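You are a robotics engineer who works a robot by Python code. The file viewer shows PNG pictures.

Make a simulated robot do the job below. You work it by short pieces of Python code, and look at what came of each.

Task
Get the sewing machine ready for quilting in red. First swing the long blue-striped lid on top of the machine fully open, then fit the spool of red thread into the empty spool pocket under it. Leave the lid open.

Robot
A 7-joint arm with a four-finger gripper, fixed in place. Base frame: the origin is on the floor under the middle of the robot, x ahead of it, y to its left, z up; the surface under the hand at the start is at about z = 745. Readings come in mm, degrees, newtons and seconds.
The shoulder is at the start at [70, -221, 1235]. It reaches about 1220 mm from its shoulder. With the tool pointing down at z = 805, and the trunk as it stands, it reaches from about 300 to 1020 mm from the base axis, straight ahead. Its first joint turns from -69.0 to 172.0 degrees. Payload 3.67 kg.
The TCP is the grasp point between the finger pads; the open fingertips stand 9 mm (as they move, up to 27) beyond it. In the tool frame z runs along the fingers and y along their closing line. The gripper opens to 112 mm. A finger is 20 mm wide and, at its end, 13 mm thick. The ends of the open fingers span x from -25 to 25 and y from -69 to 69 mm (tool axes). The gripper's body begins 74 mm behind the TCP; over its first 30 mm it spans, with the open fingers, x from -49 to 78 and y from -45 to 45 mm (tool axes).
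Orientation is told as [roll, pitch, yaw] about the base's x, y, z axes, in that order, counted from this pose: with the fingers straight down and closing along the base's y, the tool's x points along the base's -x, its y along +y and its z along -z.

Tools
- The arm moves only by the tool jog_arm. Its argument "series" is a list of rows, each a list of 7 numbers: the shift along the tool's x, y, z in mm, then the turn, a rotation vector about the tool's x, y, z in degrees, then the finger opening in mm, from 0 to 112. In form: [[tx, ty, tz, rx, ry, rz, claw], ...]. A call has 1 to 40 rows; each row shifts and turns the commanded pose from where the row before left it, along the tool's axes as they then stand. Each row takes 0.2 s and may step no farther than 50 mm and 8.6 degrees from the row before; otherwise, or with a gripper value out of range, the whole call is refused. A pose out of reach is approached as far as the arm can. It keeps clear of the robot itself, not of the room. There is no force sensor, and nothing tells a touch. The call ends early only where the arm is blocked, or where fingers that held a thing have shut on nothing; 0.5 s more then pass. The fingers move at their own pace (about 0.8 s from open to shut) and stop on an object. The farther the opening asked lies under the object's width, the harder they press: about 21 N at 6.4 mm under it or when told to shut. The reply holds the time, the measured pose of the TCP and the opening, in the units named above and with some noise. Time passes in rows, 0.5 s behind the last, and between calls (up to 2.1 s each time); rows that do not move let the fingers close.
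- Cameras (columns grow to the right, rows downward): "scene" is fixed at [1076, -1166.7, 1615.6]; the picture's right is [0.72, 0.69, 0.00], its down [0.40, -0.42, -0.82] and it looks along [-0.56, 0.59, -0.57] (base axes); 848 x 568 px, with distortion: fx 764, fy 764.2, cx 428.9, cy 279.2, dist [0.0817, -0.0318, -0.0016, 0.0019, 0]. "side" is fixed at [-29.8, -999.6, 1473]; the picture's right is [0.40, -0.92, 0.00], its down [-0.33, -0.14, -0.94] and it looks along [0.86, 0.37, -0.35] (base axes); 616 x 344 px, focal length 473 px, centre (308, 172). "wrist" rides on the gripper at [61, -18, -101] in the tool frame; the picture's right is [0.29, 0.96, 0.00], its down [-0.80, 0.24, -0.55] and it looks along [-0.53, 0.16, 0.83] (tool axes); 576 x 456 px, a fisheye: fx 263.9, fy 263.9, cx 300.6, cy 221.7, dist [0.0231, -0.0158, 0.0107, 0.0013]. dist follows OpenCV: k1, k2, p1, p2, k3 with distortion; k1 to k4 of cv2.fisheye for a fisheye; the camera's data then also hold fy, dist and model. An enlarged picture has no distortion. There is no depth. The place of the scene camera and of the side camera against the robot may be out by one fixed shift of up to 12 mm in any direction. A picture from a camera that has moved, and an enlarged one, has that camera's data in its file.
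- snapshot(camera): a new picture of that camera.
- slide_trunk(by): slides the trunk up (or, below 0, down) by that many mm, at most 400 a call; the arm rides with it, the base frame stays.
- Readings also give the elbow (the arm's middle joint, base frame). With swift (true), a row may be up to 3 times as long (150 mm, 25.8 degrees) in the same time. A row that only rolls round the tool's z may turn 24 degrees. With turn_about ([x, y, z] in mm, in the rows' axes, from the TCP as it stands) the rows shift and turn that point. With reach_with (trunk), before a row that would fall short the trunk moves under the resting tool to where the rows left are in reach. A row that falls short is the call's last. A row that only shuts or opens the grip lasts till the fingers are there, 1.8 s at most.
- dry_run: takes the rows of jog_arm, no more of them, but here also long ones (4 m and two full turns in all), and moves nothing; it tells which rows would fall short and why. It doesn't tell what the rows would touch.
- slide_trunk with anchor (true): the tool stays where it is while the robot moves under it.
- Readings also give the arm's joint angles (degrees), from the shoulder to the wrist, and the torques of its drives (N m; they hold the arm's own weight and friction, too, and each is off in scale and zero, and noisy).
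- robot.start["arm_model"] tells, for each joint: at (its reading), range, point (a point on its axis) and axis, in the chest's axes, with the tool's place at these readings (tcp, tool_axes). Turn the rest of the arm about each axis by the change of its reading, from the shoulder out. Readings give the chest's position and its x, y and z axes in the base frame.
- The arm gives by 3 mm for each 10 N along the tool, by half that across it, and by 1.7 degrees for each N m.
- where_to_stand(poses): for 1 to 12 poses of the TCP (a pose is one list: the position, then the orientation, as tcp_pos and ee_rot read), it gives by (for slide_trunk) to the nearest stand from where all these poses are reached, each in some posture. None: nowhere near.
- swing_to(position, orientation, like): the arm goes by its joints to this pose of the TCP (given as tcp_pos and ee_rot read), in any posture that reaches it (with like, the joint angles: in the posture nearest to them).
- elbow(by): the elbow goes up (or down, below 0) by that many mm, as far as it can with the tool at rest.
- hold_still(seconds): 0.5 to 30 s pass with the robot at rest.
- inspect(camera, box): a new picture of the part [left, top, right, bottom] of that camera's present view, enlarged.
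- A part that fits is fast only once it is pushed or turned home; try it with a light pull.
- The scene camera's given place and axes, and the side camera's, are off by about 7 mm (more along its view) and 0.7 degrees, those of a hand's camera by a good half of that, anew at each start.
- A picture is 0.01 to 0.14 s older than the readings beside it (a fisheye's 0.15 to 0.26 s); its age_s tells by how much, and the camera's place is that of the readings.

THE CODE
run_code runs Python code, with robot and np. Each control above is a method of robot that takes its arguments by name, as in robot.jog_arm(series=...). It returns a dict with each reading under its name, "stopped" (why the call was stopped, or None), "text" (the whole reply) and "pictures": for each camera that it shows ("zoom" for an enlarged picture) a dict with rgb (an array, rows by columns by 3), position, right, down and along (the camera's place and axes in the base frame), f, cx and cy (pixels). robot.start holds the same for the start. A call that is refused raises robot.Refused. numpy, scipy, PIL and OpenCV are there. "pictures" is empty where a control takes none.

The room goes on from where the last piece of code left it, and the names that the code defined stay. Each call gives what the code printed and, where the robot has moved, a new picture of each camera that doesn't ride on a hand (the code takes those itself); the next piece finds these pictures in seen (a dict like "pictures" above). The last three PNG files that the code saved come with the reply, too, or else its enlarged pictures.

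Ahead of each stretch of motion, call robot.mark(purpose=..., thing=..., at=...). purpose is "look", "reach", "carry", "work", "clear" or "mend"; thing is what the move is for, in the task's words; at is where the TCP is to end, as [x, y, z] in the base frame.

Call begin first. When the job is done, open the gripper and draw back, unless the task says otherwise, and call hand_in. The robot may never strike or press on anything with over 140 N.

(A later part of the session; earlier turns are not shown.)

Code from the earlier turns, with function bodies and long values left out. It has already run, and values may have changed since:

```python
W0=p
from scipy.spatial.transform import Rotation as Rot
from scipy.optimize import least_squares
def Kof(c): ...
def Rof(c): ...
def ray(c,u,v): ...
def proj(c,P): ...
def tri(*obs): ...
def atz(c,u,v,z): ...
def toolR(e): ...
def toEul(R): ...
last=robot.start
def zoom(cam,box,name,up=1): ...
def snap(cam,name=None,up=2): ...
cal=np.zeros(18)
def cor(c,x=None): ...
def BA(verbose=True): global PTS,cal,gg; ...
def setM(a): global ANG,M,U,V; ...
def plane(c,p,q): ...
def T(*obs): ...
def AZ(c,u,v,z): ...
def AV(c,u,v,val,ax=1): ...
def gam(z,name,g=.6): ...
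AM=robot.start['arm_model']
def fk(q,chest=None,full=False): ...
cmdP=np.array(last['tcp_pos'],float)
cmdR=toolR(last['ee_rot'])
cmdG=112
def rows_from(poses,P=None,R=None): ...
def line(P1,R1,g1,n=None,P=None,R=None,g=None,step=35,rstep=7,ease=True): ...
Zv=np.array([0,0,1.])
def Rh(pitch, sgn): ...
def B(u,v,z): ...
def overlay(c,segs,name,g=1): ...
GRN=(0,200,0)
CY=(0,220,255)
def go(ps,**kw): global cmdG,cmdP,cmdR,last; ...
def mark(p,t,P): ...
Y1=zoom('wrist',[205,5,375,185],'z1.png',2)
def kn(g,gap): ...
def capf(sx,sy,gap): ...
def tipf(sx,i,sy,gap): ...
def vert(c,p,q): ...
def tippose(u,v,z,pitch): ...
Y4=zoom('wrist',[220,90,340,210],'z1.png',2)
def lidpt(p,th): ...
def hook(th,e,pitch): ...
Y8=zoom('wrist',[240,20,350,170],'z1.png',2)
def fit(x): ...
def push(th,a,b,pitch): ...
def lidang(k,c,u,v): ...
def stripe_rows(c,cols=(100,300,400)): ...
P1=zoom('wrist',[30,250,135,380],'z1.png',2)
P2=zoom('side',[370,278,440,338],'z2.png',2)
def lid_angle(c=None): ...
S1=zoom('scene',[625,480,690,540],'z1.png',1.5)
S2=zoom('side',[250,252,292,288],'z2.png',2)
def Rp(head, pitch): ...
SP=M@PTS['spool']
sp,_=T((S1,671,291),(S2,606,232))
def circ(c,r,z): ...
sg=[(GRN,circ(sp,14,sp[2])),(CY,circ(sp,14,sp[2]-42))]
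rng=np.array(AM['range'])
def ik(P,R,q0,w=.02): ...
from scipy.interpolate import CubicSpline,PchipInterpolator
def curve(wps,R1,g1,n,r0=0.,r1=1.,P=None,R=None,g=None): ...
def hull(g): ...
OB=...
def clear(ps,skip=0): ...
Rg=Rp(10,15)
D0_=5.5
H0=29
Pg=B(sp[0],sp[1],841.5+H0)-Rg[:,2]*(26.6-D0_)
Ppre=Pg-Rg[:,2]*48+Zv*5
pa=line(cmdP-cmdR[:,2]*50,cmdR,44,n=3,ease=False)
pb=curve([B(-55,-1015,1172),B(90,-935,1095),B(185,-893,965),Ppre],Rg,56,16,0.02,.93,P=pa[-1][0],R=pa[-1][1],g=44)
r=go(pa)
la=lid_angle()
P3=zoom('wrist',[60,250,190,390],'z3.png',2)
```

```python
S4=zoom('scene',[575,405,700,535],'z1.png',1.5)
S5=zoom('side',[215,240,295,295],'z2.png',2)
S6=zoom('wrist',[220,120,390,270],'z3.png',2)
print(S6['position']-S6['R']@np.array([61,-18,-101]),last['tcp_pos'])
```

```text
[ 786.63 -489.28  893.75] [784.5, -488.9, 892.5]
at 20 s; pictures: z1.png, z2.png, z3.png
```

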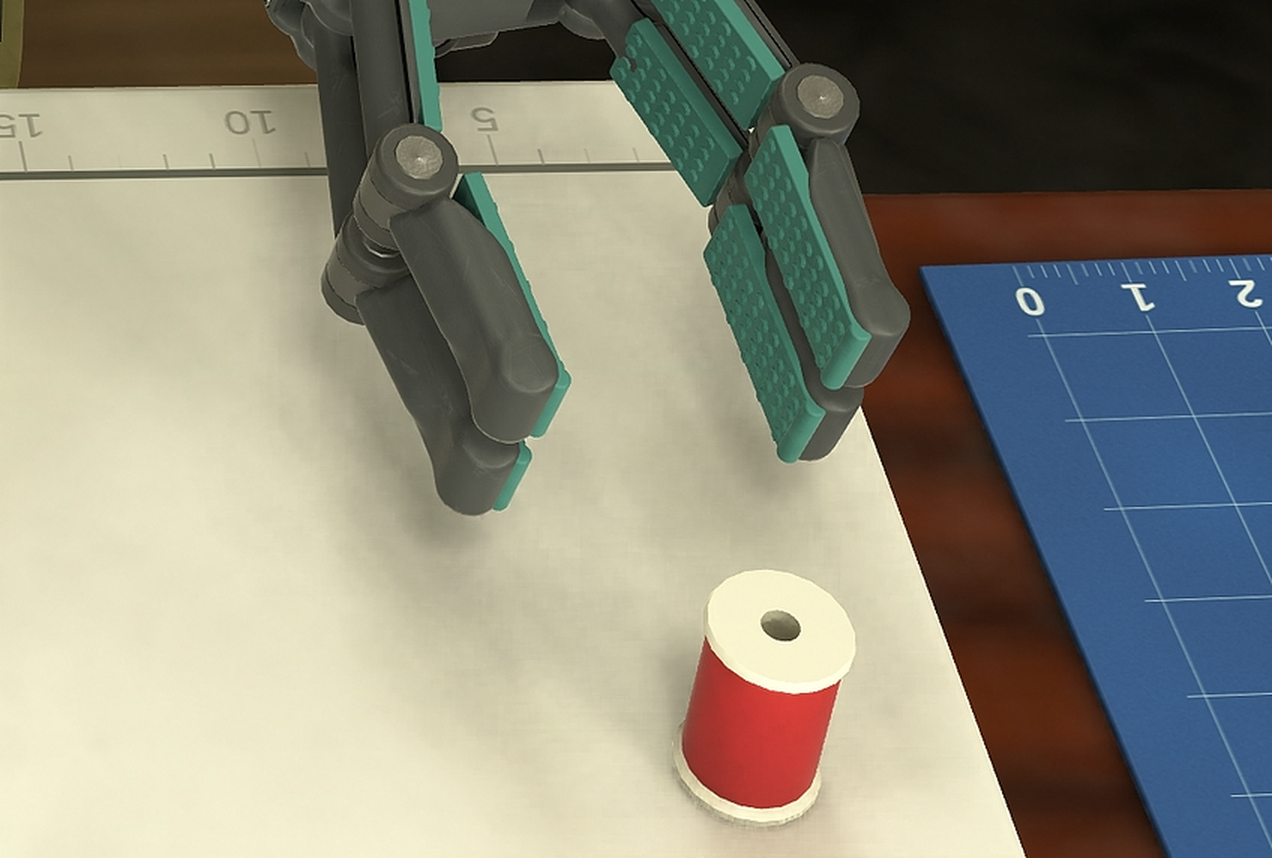

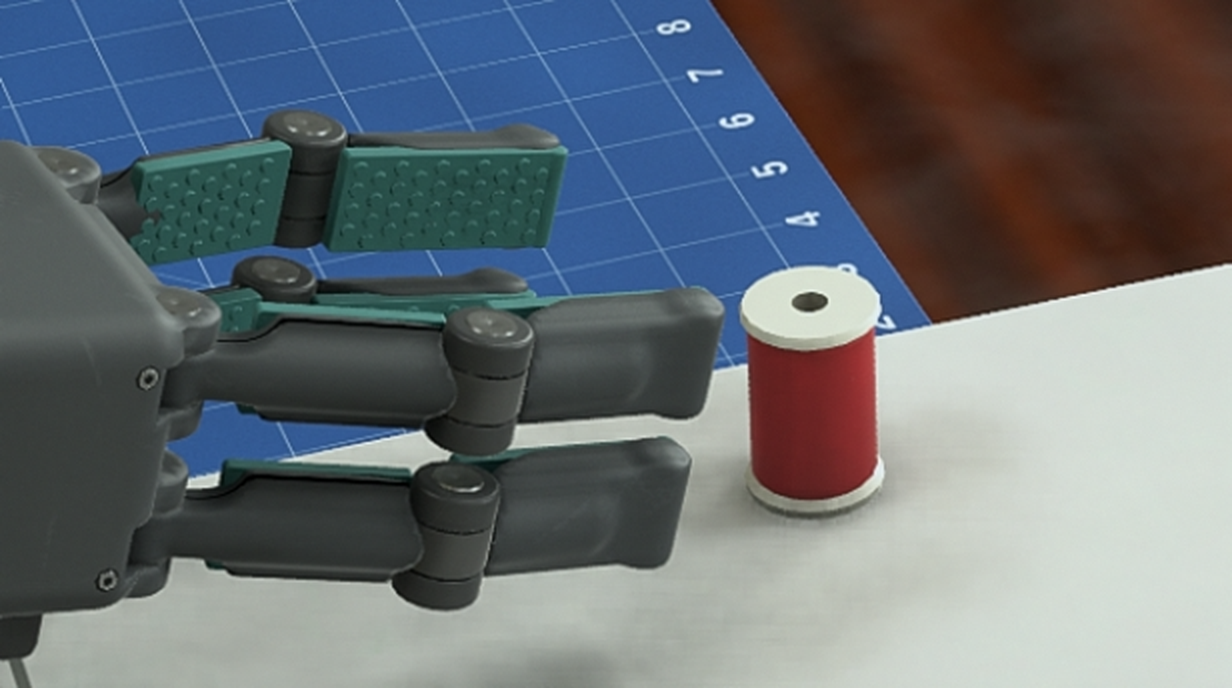

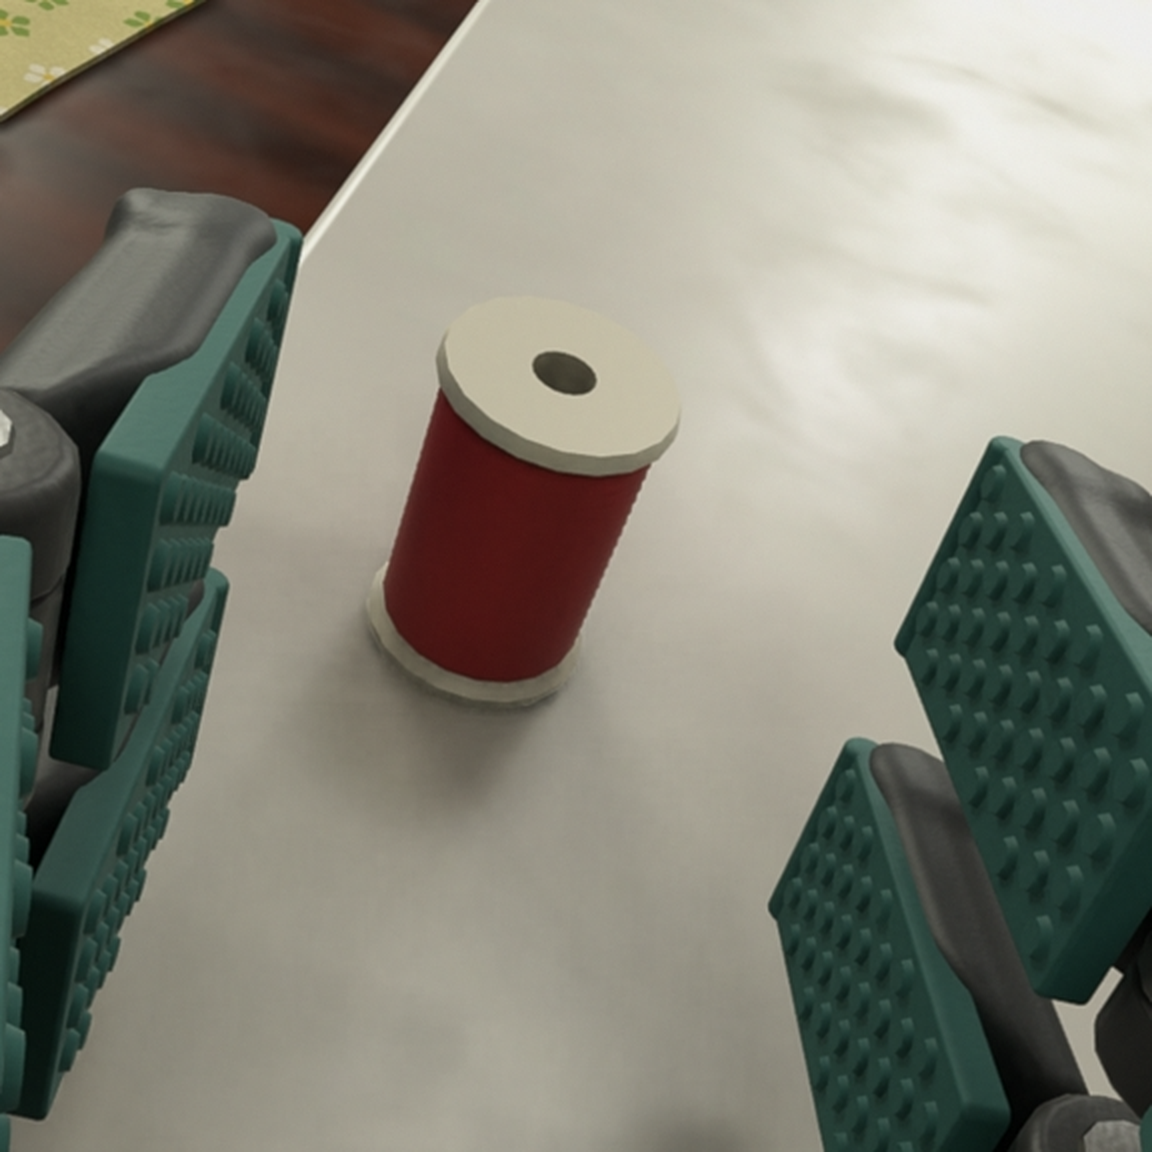

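```python
gq=55.0;Rr=toolR(last['ee_rot'])
est=[]
for obs,f in [([(S4,419,157),(S5,489,325)],capf(1,1,gq)),([(S4,820,95),(S5,306,125)],capf(1,-1,gq)),([(S4,858,335),(S5,567,151)],tipf(1,9,-1,gq)),([(S4,825,387),(S5,546,247)],tipf(1,10,-1,gq))]:
    X,r=T(*obs);e=X-M@(Rr@f(gg));est.append(e);print(X,r,e)
tc=np.mean(est,0);print('seen tcp',tc,'cmd',M@cmdP,'meas',M@last['tcp_pos'])
print('spool',T((S4,780,625),(S5,810,301)),T((S4,780,625),(S5,810,301),(S6,564,372)),AZ(S6,564,372,881.45))
# spool in tool frame, from the fixed cameras
st=Rr.T@(M.T@(sp-tc));print('spool top in tool',st)
# from the wrist camera
o,d=ray(cor(S6),564,372);ct=np.array([61,-18,-101])+cal[12:15];dt=Rr.T@d
print('cam in tool per picture',[ (c['R'].T@(cor(c)['position']-c['tcp'])) for c in (W0,Y1,Y4,Y8,P1,P3,S6)])
print('wrist ray at same range',ct+dt*((st-ct)@dt))
for uv,f in [((302,233),tipf(1,9,-1,gq)),((993,437),tipf(1,9,1,gq)),((894,644),tipf(1,10,1,gq)),((768,906),tipf(-1,9,1,gq))]:
    o,d=ray(cor(S6),*uv);dt=Rr.T@d;X=np.array(f(gg));print(X,ct+dt*((X-ct)@dt)-X)
```

```text
[ 166.18 -891.67  925.6 ] [0.0, 0.0] [ 209.01 -900.31  893.59]
[ 246.19 -877.24  925.77] [0.2, 0.2] [ 208.98 -900.14  893.76]
[ 242.28 -925.67  912.16] [0.2, 0.2] [ 208.63 -900.04  894.73]
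[ 240.98 -920.58  892.99] [0.0, 0.0] [ 208.25 -900.11  894.85]
seen tcp [ 208.72 -900.15  894.23] cmd [ 210.51 -900.98  893.38] meas [ 207.45 -900.79  892.5 ]
spool (array([ 221.98, -966.78,  881.71]), [0.1, 0.1]) (array([ 221.61, -966.82,  881.9 ]), [0.3, 0.2, 0.3]) [ 221.31 -967.45  881.45]
spool top in tool [ 5.47 -1.5  68.86]
cam in tool per picture [array([ 63.88, -19.26, -98.26]), array([ 65.6 , -21.03, -97.36]), array([ 64.18, -18.15, -96.24]), array([ 65.76, -19.21, -95.84]), array([ 64.87, -19.79, -96.47]), array([ 64.64, -19.41, -96.97]), array([ 66.2 , -20.37, -95.29])]
wrist ray at same range [ 4.89 -0.88 68.58]
[ 24.98 -28.63  25.47] [-0.06  1.26  0.06]
[24.98 28.63 25.47] [ 0.2  -0.32  0.19]
[ 4.99 28.63 25.47] [ 0.48 -0.15  0.29]
[-24.98  28.63  25.47] [ 0.39 -0.02  0.29]
at 20 s; pictures: none, as the robot has not moved
```

```python
Pg2=Pg+B(0.9,-0.6,0)
ps=line(Pg2,Rg,42,n=4)+[(Pg2,Rg,34),(Pg2,Rg,19)]
mark('reach','spool of red thread',Pg2);go(ps)
S7=zoom('scene',[600,440,710,550],'z1.png',1.5)
S8=zoom('side',[225,245,295,295],'z2.png',2)
S9=zoom('wrist',[220,120,390,270],'z3.png',2)
```

```text
t: 22.5
tcp_pos: [824.2, -511.8, 876.4]
ee_rot: [-0.2, 74.7, 144.8]
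finger_gap: 26.4
joint angles: [109.0, 44.4, 22.3, 104.1, 7.6, 74.3, 143.9]
joint torques: [44.94, -10.47, 13.52, -3.82, -1.29, 1.58, 0.15]
elbow: [439.7, -576.0, 1330.1]
joints allow a turn about the tool's z of: [50.0, -210.0]
trunk travel left (down, up): [-683.0, 157.0]
chest position: [0.3, -1.3, 1235.4]
chest axes: [[1.0, 0.0, -0.0003], [0.0, 1.0, 0.0007], [0.0003, -0.0007, 1.0]]
meas uvz [ 219.25 -945.08  876.4 ] cmd [ 219.46 -947.24  875.96] rot err [-0.09 -0.3   0.08]
at 22 s; pictures: scene, side, z1.png, z2.png, z3.png
```

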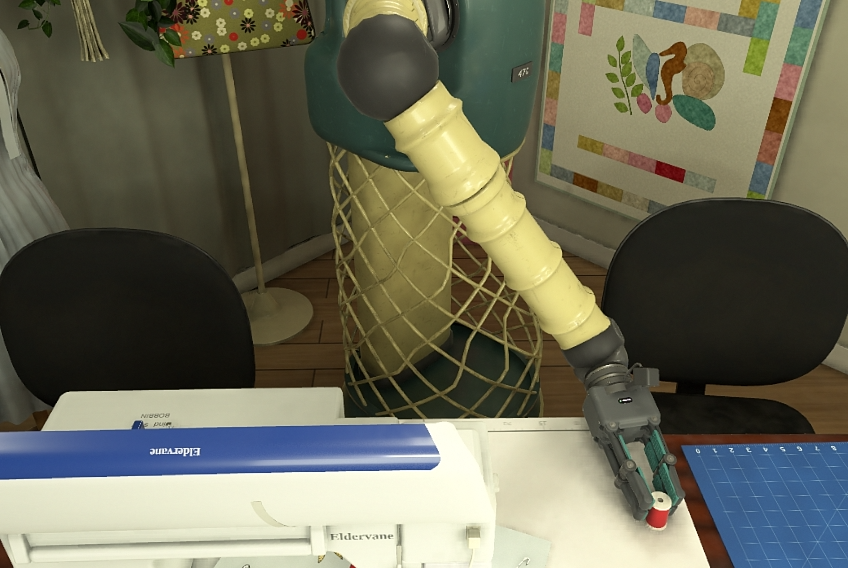

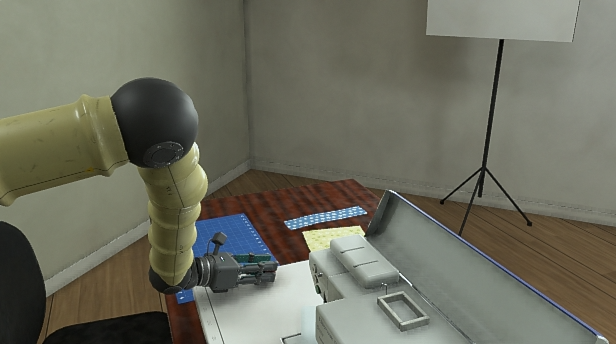

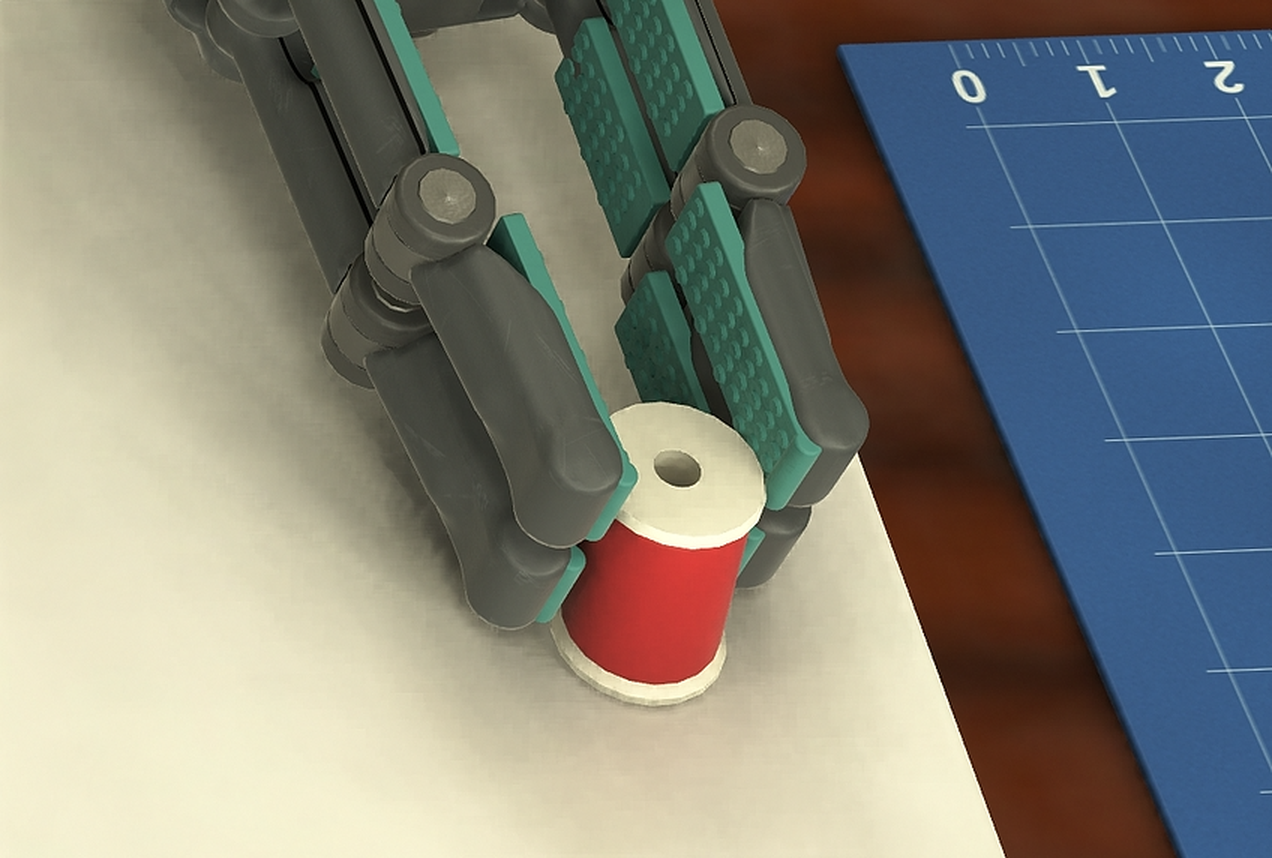

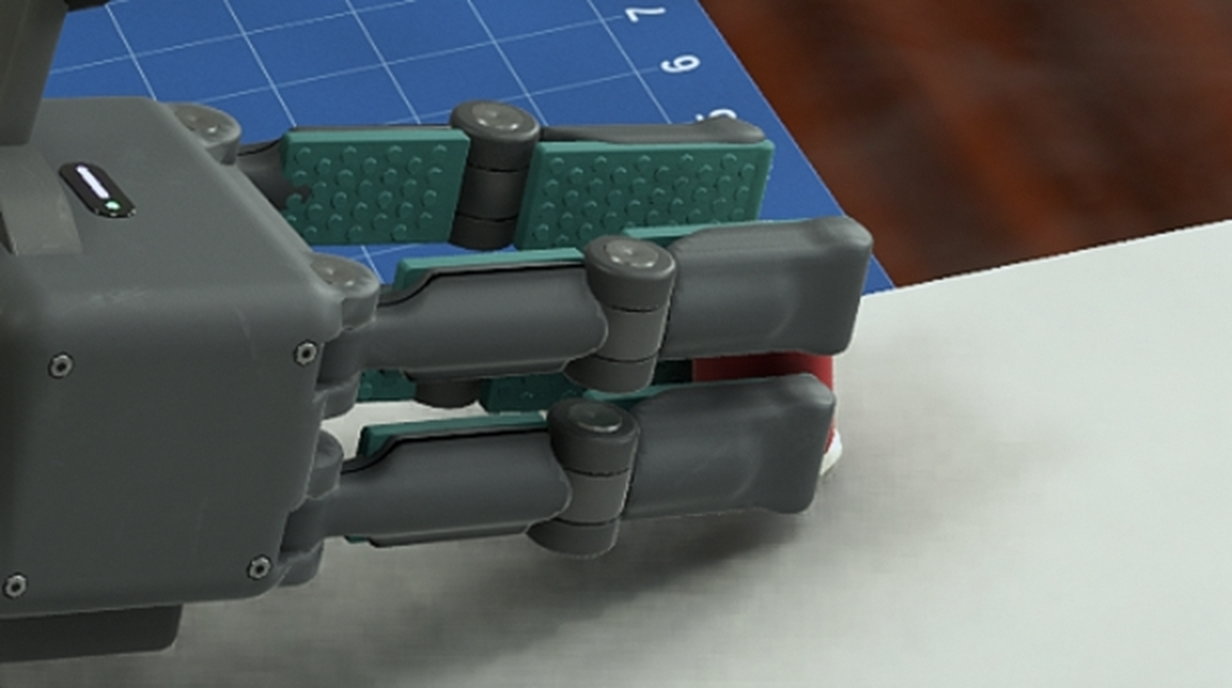

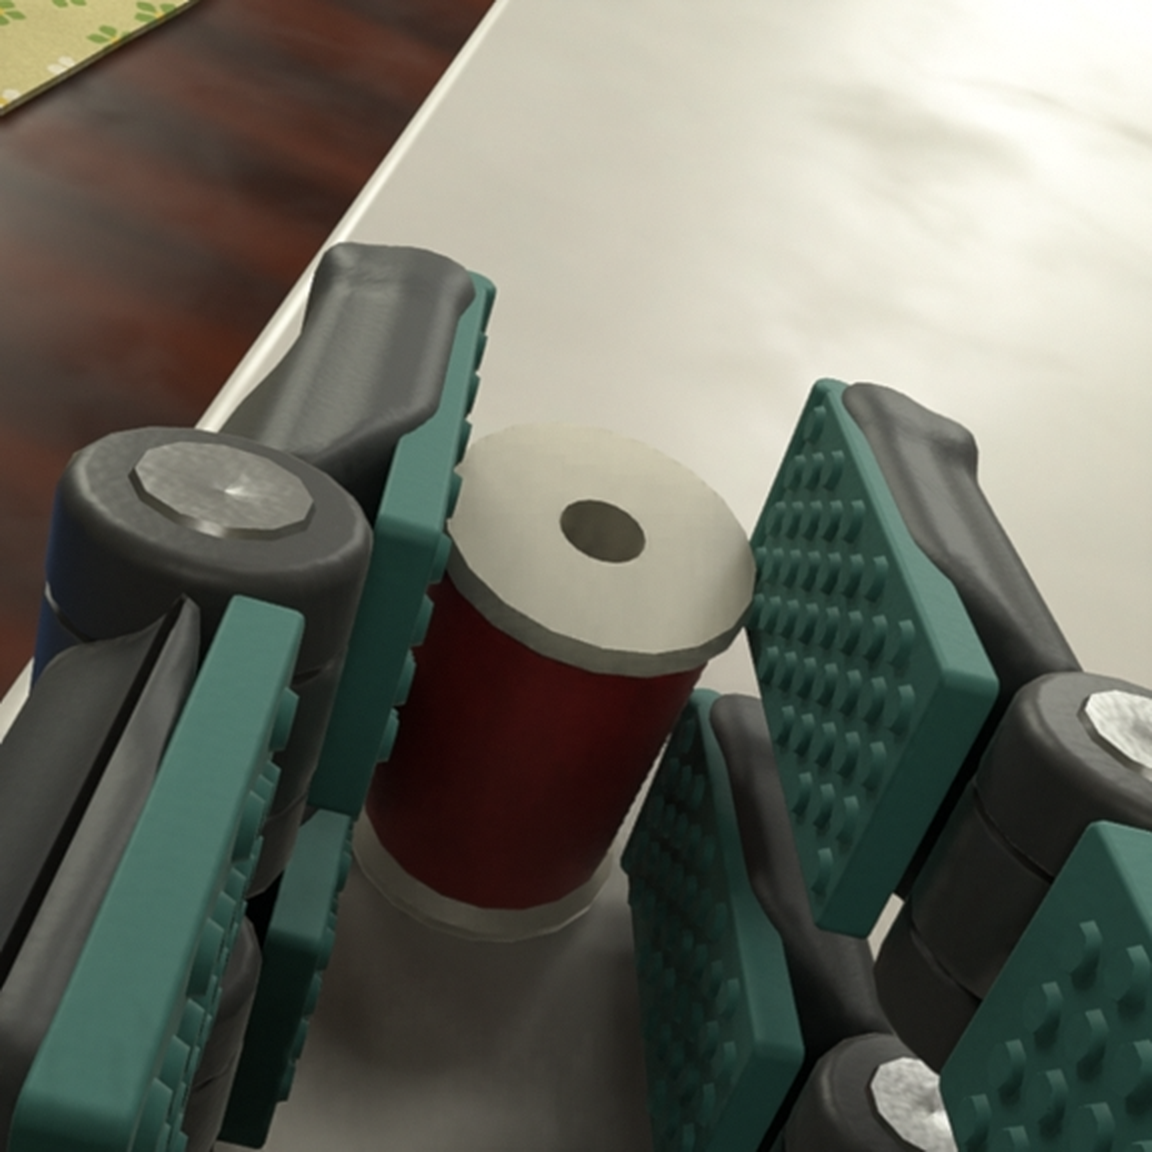

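```python
c1=T((P1,484,236),(P2,357,240),(P3,426,213));c2=T((P1,579,355),(P2,590,504),(P3,542,452));c3=T((P1,713,217),(P2,838,438),(P3,779,297));c4=T((P2,589,180),(P3,727,72),(P1,668,95))
fl=T((P1,677,207),(P3,738,272))
for c in (c1,c2,c3,c4,fl):print(c)
PC=np.mean([c[0] for c in (c1,c2,c3,c4)],0);print('pocket',PC,'floor',AV(P2,584,254,c4[0][1]))
Rd=Rh(90,1)
Pab=B(PC[0]+9,PC[1],1103)
p1=line(cmdP+Zv*22,cmdR,19,n=2,ease=False)
p2=curve([B(190,-940,1000),B(100,-955,1105),B(-40,-995,1158),B(-160,-1028,1145),Pab],Rd,19,19,.08,.9,P=p1[-1][0],R=p1[-1][1],g=19)
for p in p1+p2: print((M@p[0]).round(0),end=' ')
print();clear([(p,r,28) for p,r,g in p1+p2])
print(robot.dry_run(series=rows_from(p1+p2+[(Pab-Zv*32,Rd,19)]))['text'])
q=np.array(last['joint angles'])
for p,r,g in p1+p2: q,e=ik(p,r,q);print(q.round(0),round(e,1))
```

```text
(array([ -191.3 , -1022.73,  1044.21]), [0.2, 0.6, 0.4])
(array([ -249.68, -1022.37,  1044.05]), [0.3, 0.6, 0.3])
(array([ -249.8 , -1058.69,  1043.86]), [0.2, 0.4, 0.1])
(array([ -191.17, -1058.61,  1044.42]), [0.2, 0.2, 0.2])
(array([ -252.96, -1059.36,  1031.44]), [0.2, 0.2])
pocket [ -220.49 -1040.6   1044.14] floor [ -191.21 -1058.61  1032.25]
[ 219. -947.  887.] [ 219. -947.  898.] [ 216. -946.  915.] [ 208. -943.  948.] [ 198. -940.  980.] [ 185. -940. 1011.] [ 167. -942. 1039.] [ 145. -945. 1066.] [ 120. -950. 1089.] [  94. -957. 1109.] [  65. -964. 1126.] [  35. -973. 1139.] [   4. -982. 1149.] [ -28. -992. 1156.] [  -62. -1001.  1161.] [  -96. -1011.  1161.] [ -128. -1020.  1157.] [ -159. -1028.  1146.] [ -185. -1034.  1127.] [ -203. -1039.  1111.] [ -211. -1041.  1103.] 
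{'body': (44.0, 20), 'hump': (31.0, 19), 'box': (55.4, 20), 'lid': (25.1, 20), 'ext': (14.3, 0), 'wire': (24.0, 20)} max step 35.19675844976073 7.306434341464004
every row is in reach
[110.  45.  22. 105.   8.  74. 143.] 0.0
[111.  45.  22. 105.   8.  74. 143.] 0.0
[114.  46.  21. 107.   9.  74. 141.] 0.0
[118.  47.  20. 110.  10.  73. 139.] 0.0
[126.  49.  16. 113.  11.  65. 132.] 0.0
[135.  50.  10. 114.  14.  56. 125.] 0.0
[144.  49.   3. 115.  18.  46. 118.] 0.0
[151.  45.  -4. 115.  22.  35. 113.] 0.0
[156.  40. -12. 114.  25.  23. 110.] 0.0
[158.  35. -18. 111.  26.  10. 108.] 0.0
[158.  31. -24. 108.  24.  -2. 107.] 0.0
[158.  28. -28. 104.  21. -13. 105.] 0.0
[157.  27. -31. 100.  18. -22. 104.] 0.0
[156.  27. -34.  96.  14. -31. 101.] 0.0
[155.  28. -36.  91.  11. -39.  98.] 0.0
[153.  29. -37.  86.   7. -47.  95.] 0.0
[151.  31. -38.  81.   4. -53.  91.] 0.0
[148.  32. -39.  77.   0. -58.  87.] 0.0
[146.  34. -39.  75.  -1. -59.  85.] 0.0
[146.  36. -39.  74.  -1. -58.  84.] 0.0
[145.  37. -39.  74.  -1. -58.  84.] 0.0
at 22 s; pictures: scene, side
```

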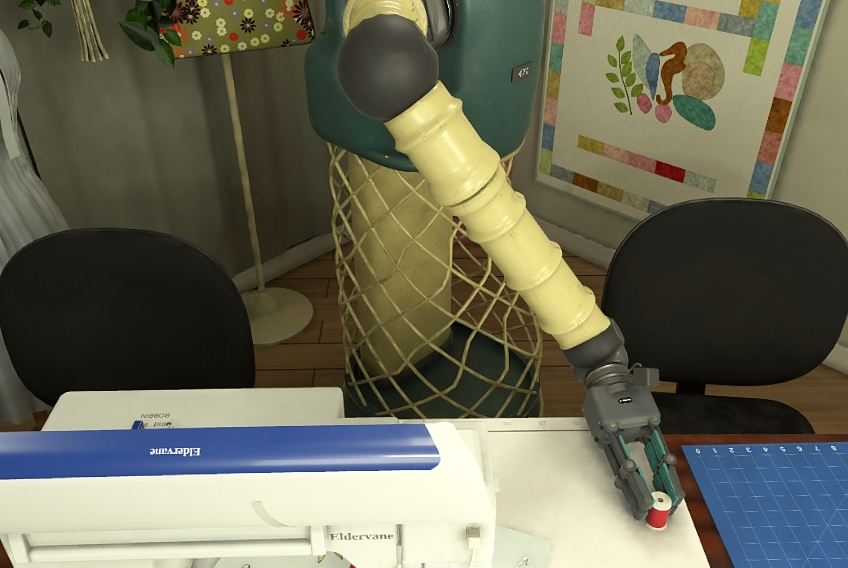

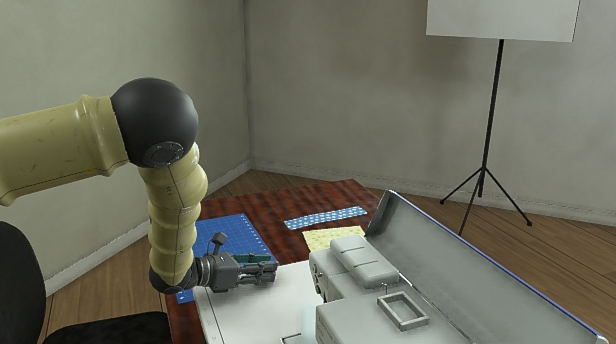

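```python
mark('carry','spool of red thread',Pab);go(p1+p2)
Q1=zoom('side',[345,230,465,340],'z2.png',2)
Q2=zoom('wrist',[220,120,390,270],'z3.png',2)
W5=snap('wrist','w1.png')
```

```text
t: 27.2
tcp_pos: [585.5, -884.1, 1102.6]
ee_rot: [-0.2, -0.2, -134.8]
finger_gap: 26.4
joint angles: [140.7, 32.1, -45.6, 74.0, 11.0, -58.1, 75.9]
joint torques: [36.22, -33.17, 0.45, -16.58, -0.27, 0.04, 0.36]
elbow: [360.2, -521.9, 1547.0]
joints allow a turn about the tool's z of: [120.0, -290.0]
trunk travel left (down, up): [-683.0, 157.0]
chest position: [-0.1, -2.2, 1235.1]
chest axes: [[1.0, 0.0, -0.0003], [0.0, 1.0, 0.0017], [0.0003, -0.0017, 1.0]]
meas uvz [ -212.96 -1038.79  1102.6 ] cmd [ -211.49 -1040.6   1103.  ] rot err [ 0.2 -0.2 -0.1]
at 27 s; pictures: scene, side, z2.png, z3.png, w1.png
```

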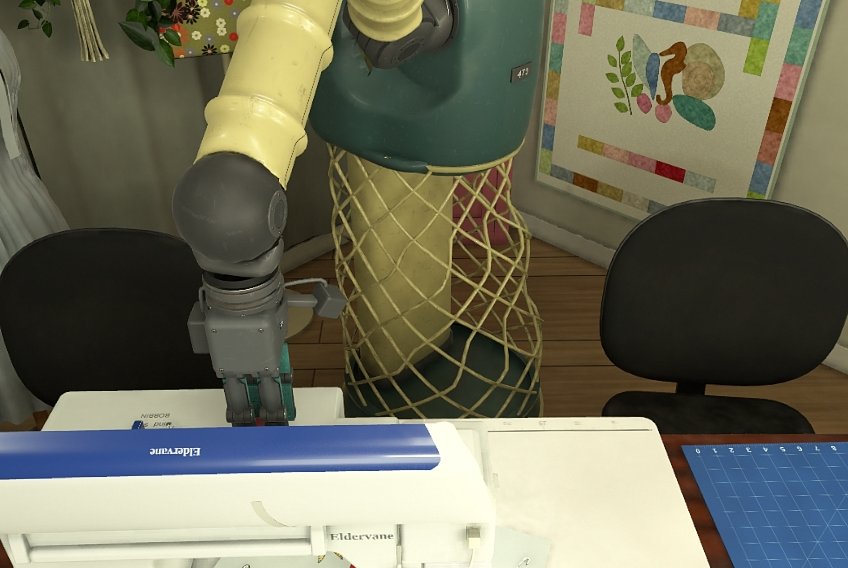

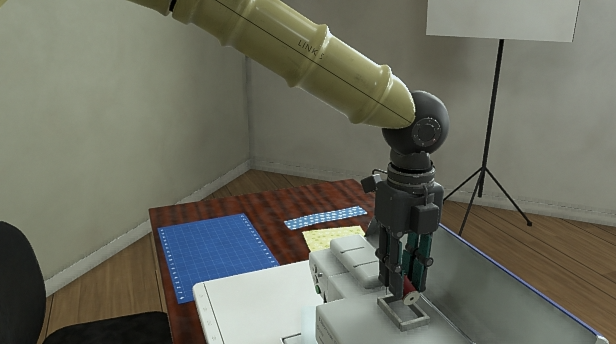

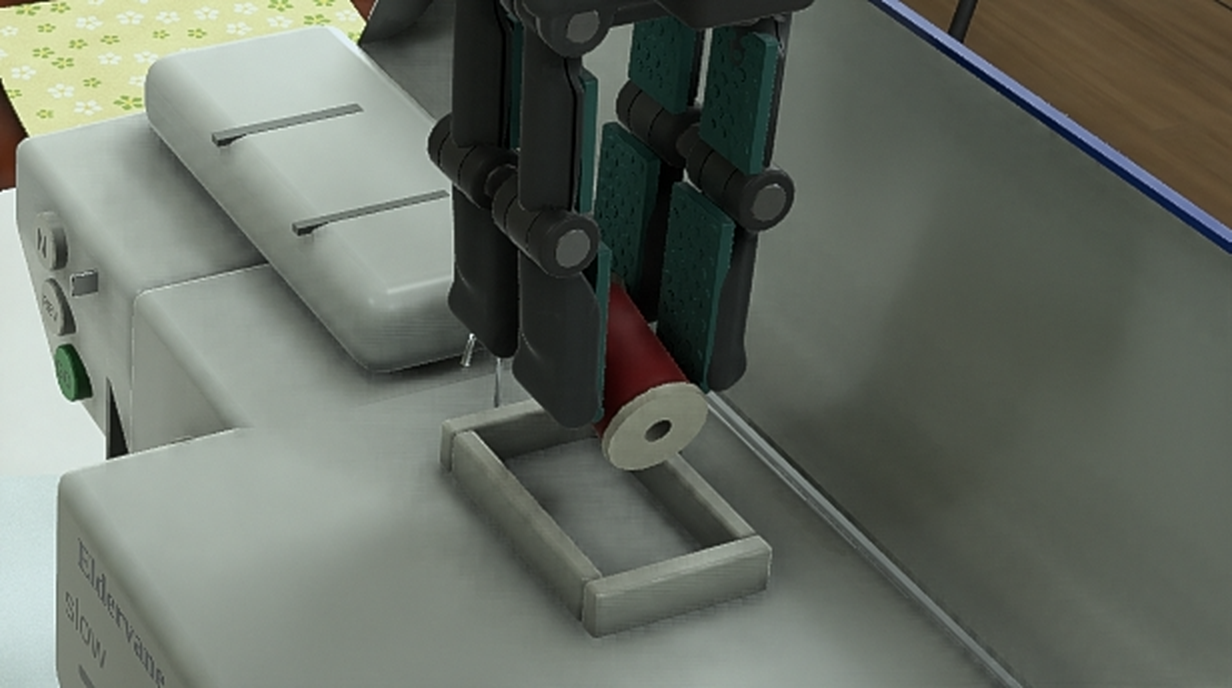

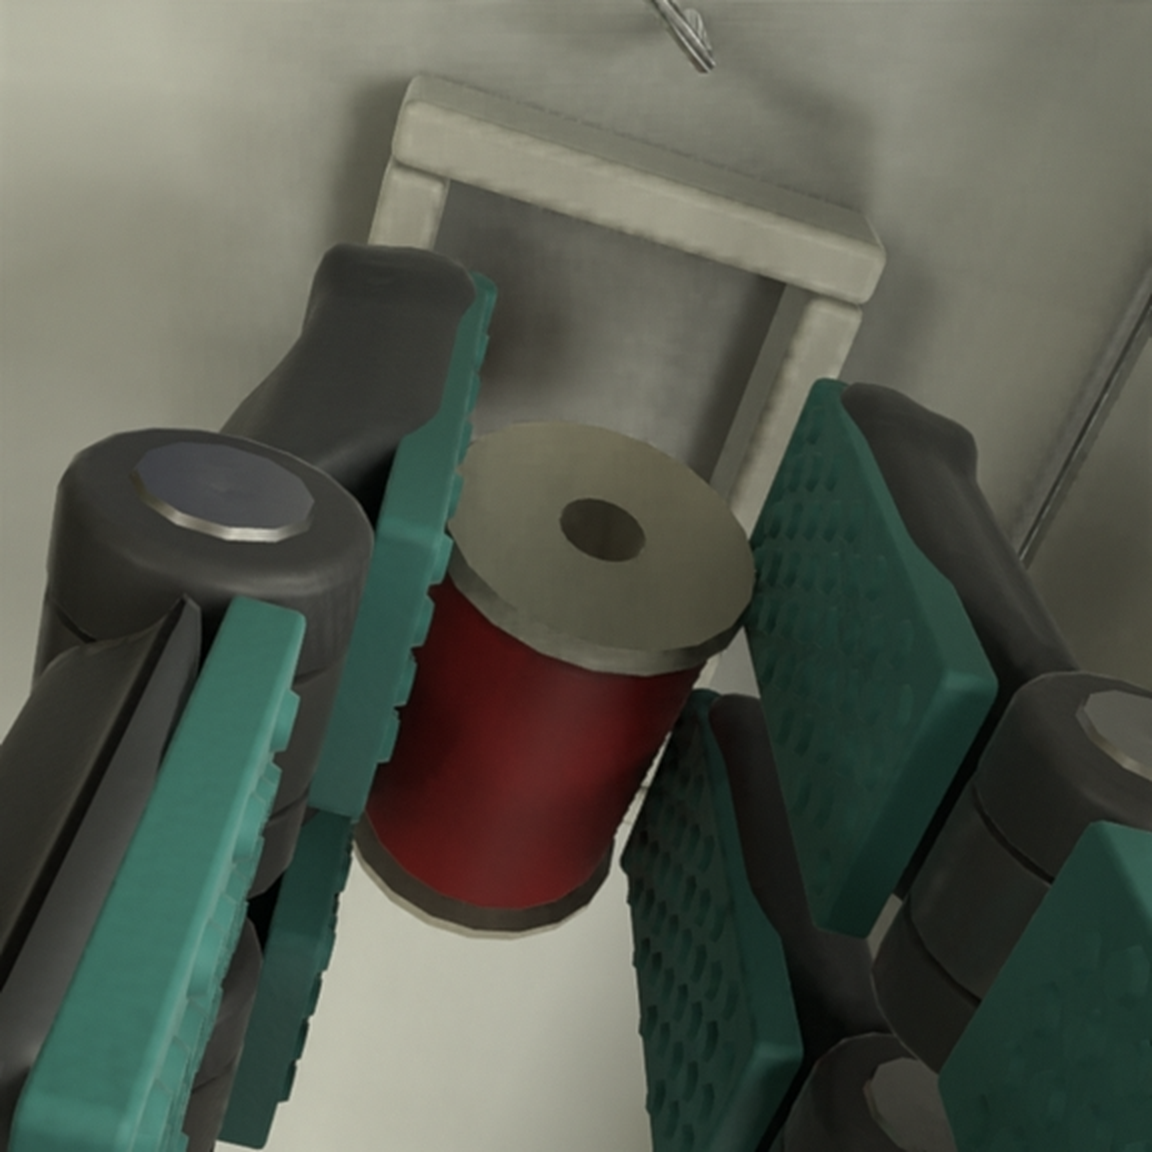

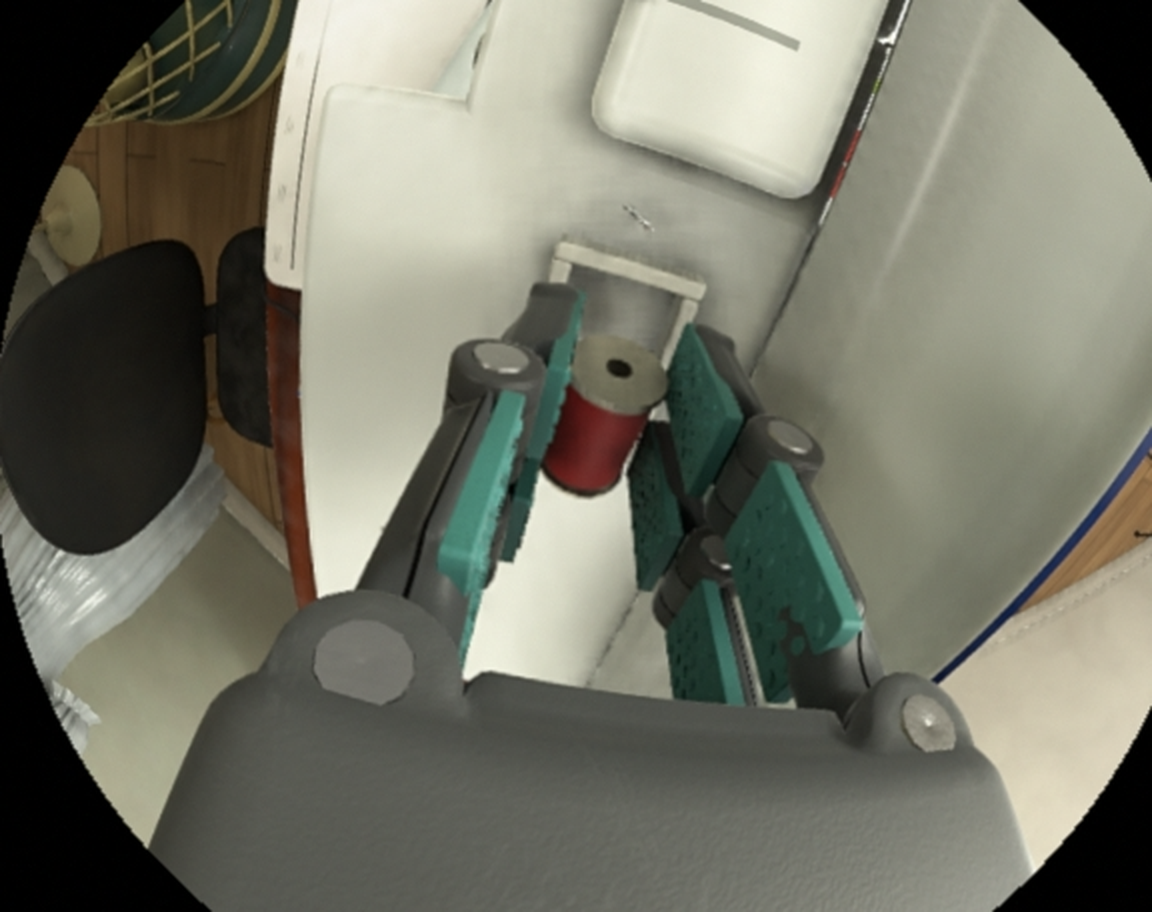

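```python
Rr=toolR(last['ee_rot']);gq=26.4
def rs(x):
    tp=M.T@x;r=[]
    for uv,f in [((573,247),capf(-1,-1,gq)),((769,202),capf(-1,1,gq))]:
        o,d=ray(cor(Q1),*uv);r+=list(np.cross(tp+Rr@f(gg)-o,d))
    for uv,X in [((449,179),c1[0]),((808,293),c4[0])]:
        o,d=ray(cor(Q2),*uv);r+=list(np.cross(M.T@X-(tp+Rr@ct),d))
    return r
s=least_squares(rs,M@cmdP);tc=s.x;print('seen tcp',tc,'cmd',M@cmdP,np.abs(s.fun).max())
o,d=ray(cor(Q2),602,530);dt=Rr.T@d
print('top ray',[ct+dt*(z-ct[2])/dt[2] for z in (18,19,20,21)])
o,d=ray(cor(Q1),658,431);ot=Rr.T@(o-M.T@tc);dt=Rr.T@d
print('bottom ray',[ot+dt*(x-ot[0])/dt[0] for x in (-27,-28,-29,-30)])
```

```text
seen tcp [ -213.2  -1039.71  1104.58] cmd [ -211.49 -1040.6   1103.  ] 0.8395424555866526
top ray [array([11.88,  0.21, 18.  ]), array([11.43,  0.39, 19.  ]), array([10.97,  0.56, 20.  ]), array([10.51,  0.73, 21.  ])]
bottom ray [array([-27.  ,   0.59,  32.6 ]), array([-28.  ,  -0.14,  31.75]), array([-29.  ,  -0.88,  30.9 ]), array([-30.  ,  -1.62,  30.06])]
at 27 s; pictures: none, as the robot has not moved
```

```python
Rf=Rd@Rot.from_euler('y',-4,degrees=True).as_matrix()
cen=np.array([-8.5,0.2,26]);low=np.array([-24.3,0,44.4])
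Pf=B(PC[0],PC[1],0)-Rf@cen;Pf[2]=1031.7+.2-(Rf@low)[2];Pf+=B(1.2,-.7,-1.2)
print(M@Pf,'corner z',(Pf+Rf@[25,0,26.4])[2])
ps=line(Pf,Rf,19,n=5)
mark('carry','spool of red thread',Pf);go(ps)
Q3=zoom('side',[365,265,445,338],'z2.png',2);gam(Q3,'z2.png',.8)
Q4=zoom('wrist',[220,120,390,270],'z3.png',2)
```

```text
[ -208.99 -1041.1   1073.3 ] corner z 1045.2171587490914
t: 28.6
tcp_pos: [590.1, -882.7, 1074.6]
ee_rot: [-0.2, -4.1, -134.8]
finger_gap: 26.4
joint angles: [136.9, 30.9, -45.2, 74.6, 10.5, -55.5, 77.2]
joint torques: [38.3, -29.99, -1.34, -16.13, -0.4, 0.09, 0.28]
elbow: [386.4, -512.7, 1532.8]
joints allow a turn about the tool's z of: [120.0, -290.0]
trunk travel left (down, up): [-683.0, 157.0]
chest position: [0.6, -1.0, 1234.3]
chest axes: [[1.0, -0.0001, -0.0006], [0.0001, 1.0, 0.0008], [0.0006, -0.0008, 1.0]]
meas uvz [ -208.72 -1041.06  1074.6 ] cmd [ -208.99 -1041.1   1073.3 ] rot err [ 0.19 -0.1  -0.1 ]
at 29 s; pictures: scene, side, z2.png, z3.png
```

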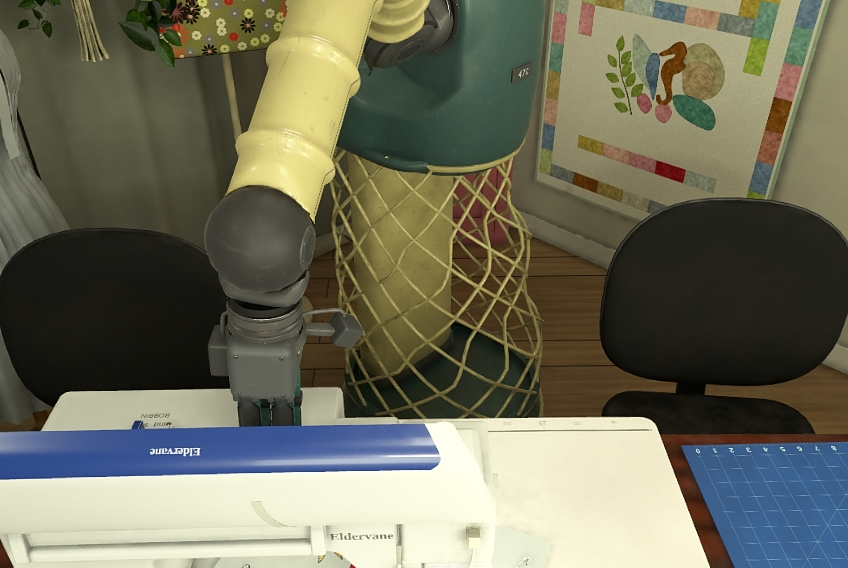

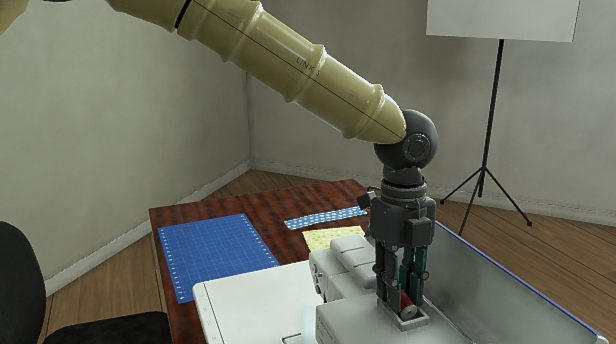

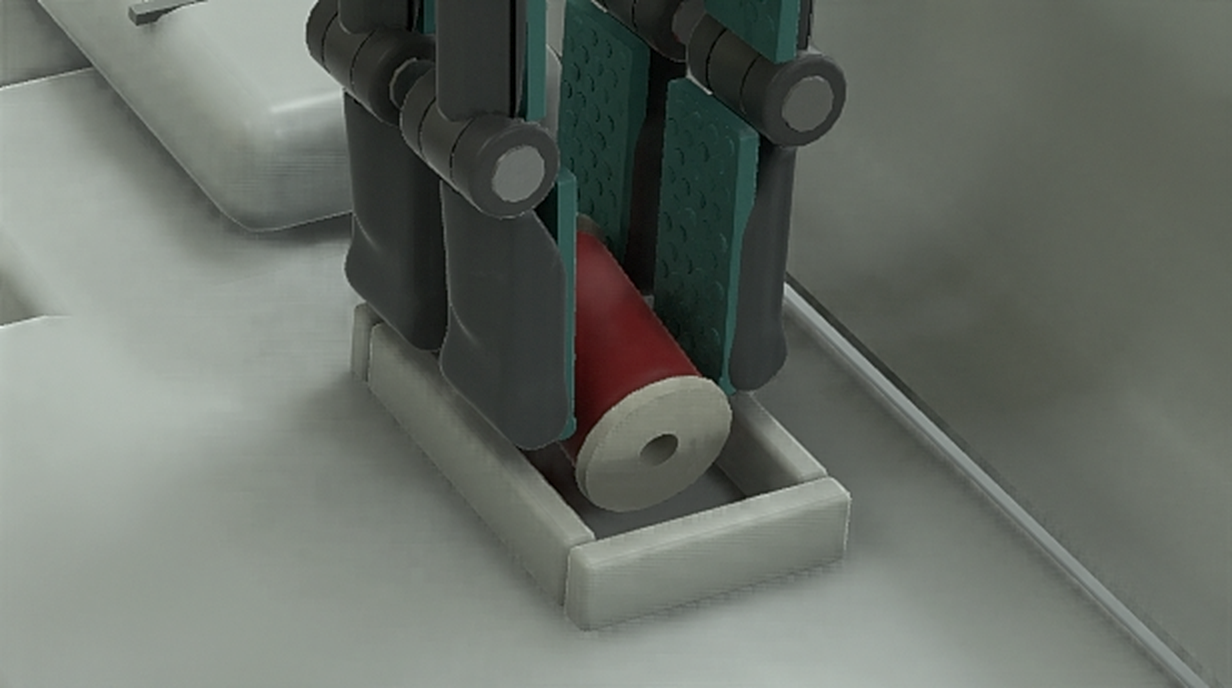

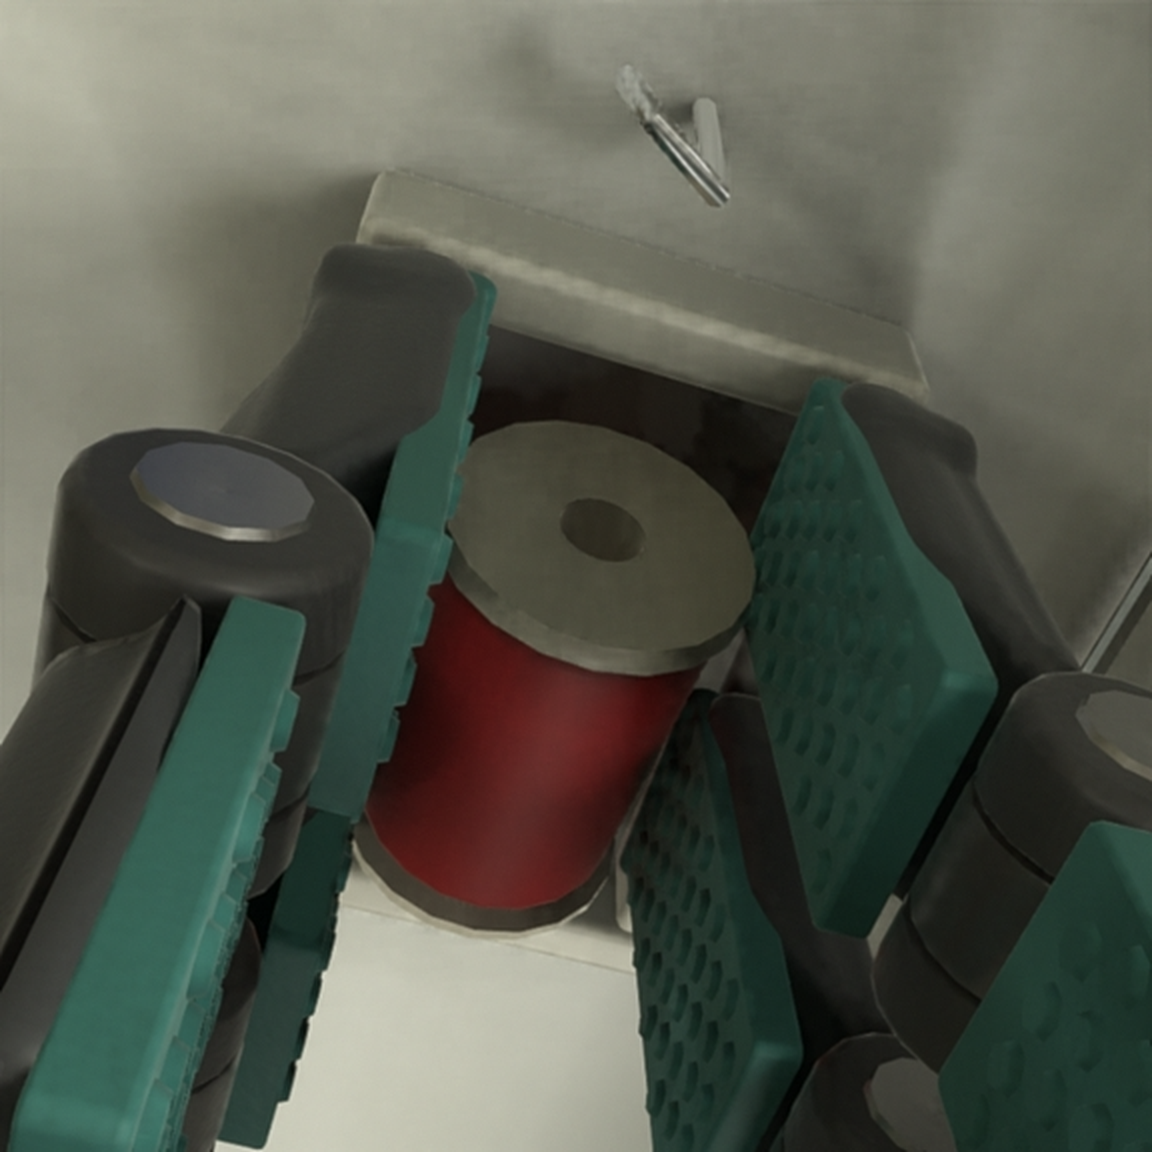

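```python
e=AV(Q3,658,449,-1040.6);print(e)
if e[2]<1049:
    mark('clear','spool of red thread',Pf);go([(Pf,Rf,30),(Pf,Rf,42)])
    Q5=zoom('side',[365,265,445,338],'z2.png',2);gam(Q5,'z2.png',.8)
    Q6=zoom('wrist',[220,120,390,270],'z3.png',2)
```

```text
[ -237.64 -1040.6   1046.26]
t: 29.6
tcp_pos: [589.7, -882.9, 1074.8]
ee_rot: [-0.3, -4.0, -134.8]
finger_gap: 41.6
joint angles: [136.9, 31.0, -45.2, 74.5, 10.5, -55.6, 77.1]
joint torques: [36.7, -29.51, -1.03, -16.16, -0.37, 0.3, 0.24]
elbow: [382.3, -511.9, 1535.9]
joints allow a turn about the tool's z of: [120.0, -290.0]
trunk travel left (down, up): [-683.0, 157.0]
chest position: [0.3, -1.2, 1234.3]
chest axes: [[1.0, 0.0, -0.0003], [0.0, 1.0, 0.0009], [0.0003, -0.0009, 1.0]]
meas uvz [ -209.14 -1040.92  1074.8 ] cmd [ -208.99 -1041.1   1073.3 ] rot err [ 0.29 -0.   -0.1 ]
at 30 s; pictures: scene, side, z2.png, z3.png
```

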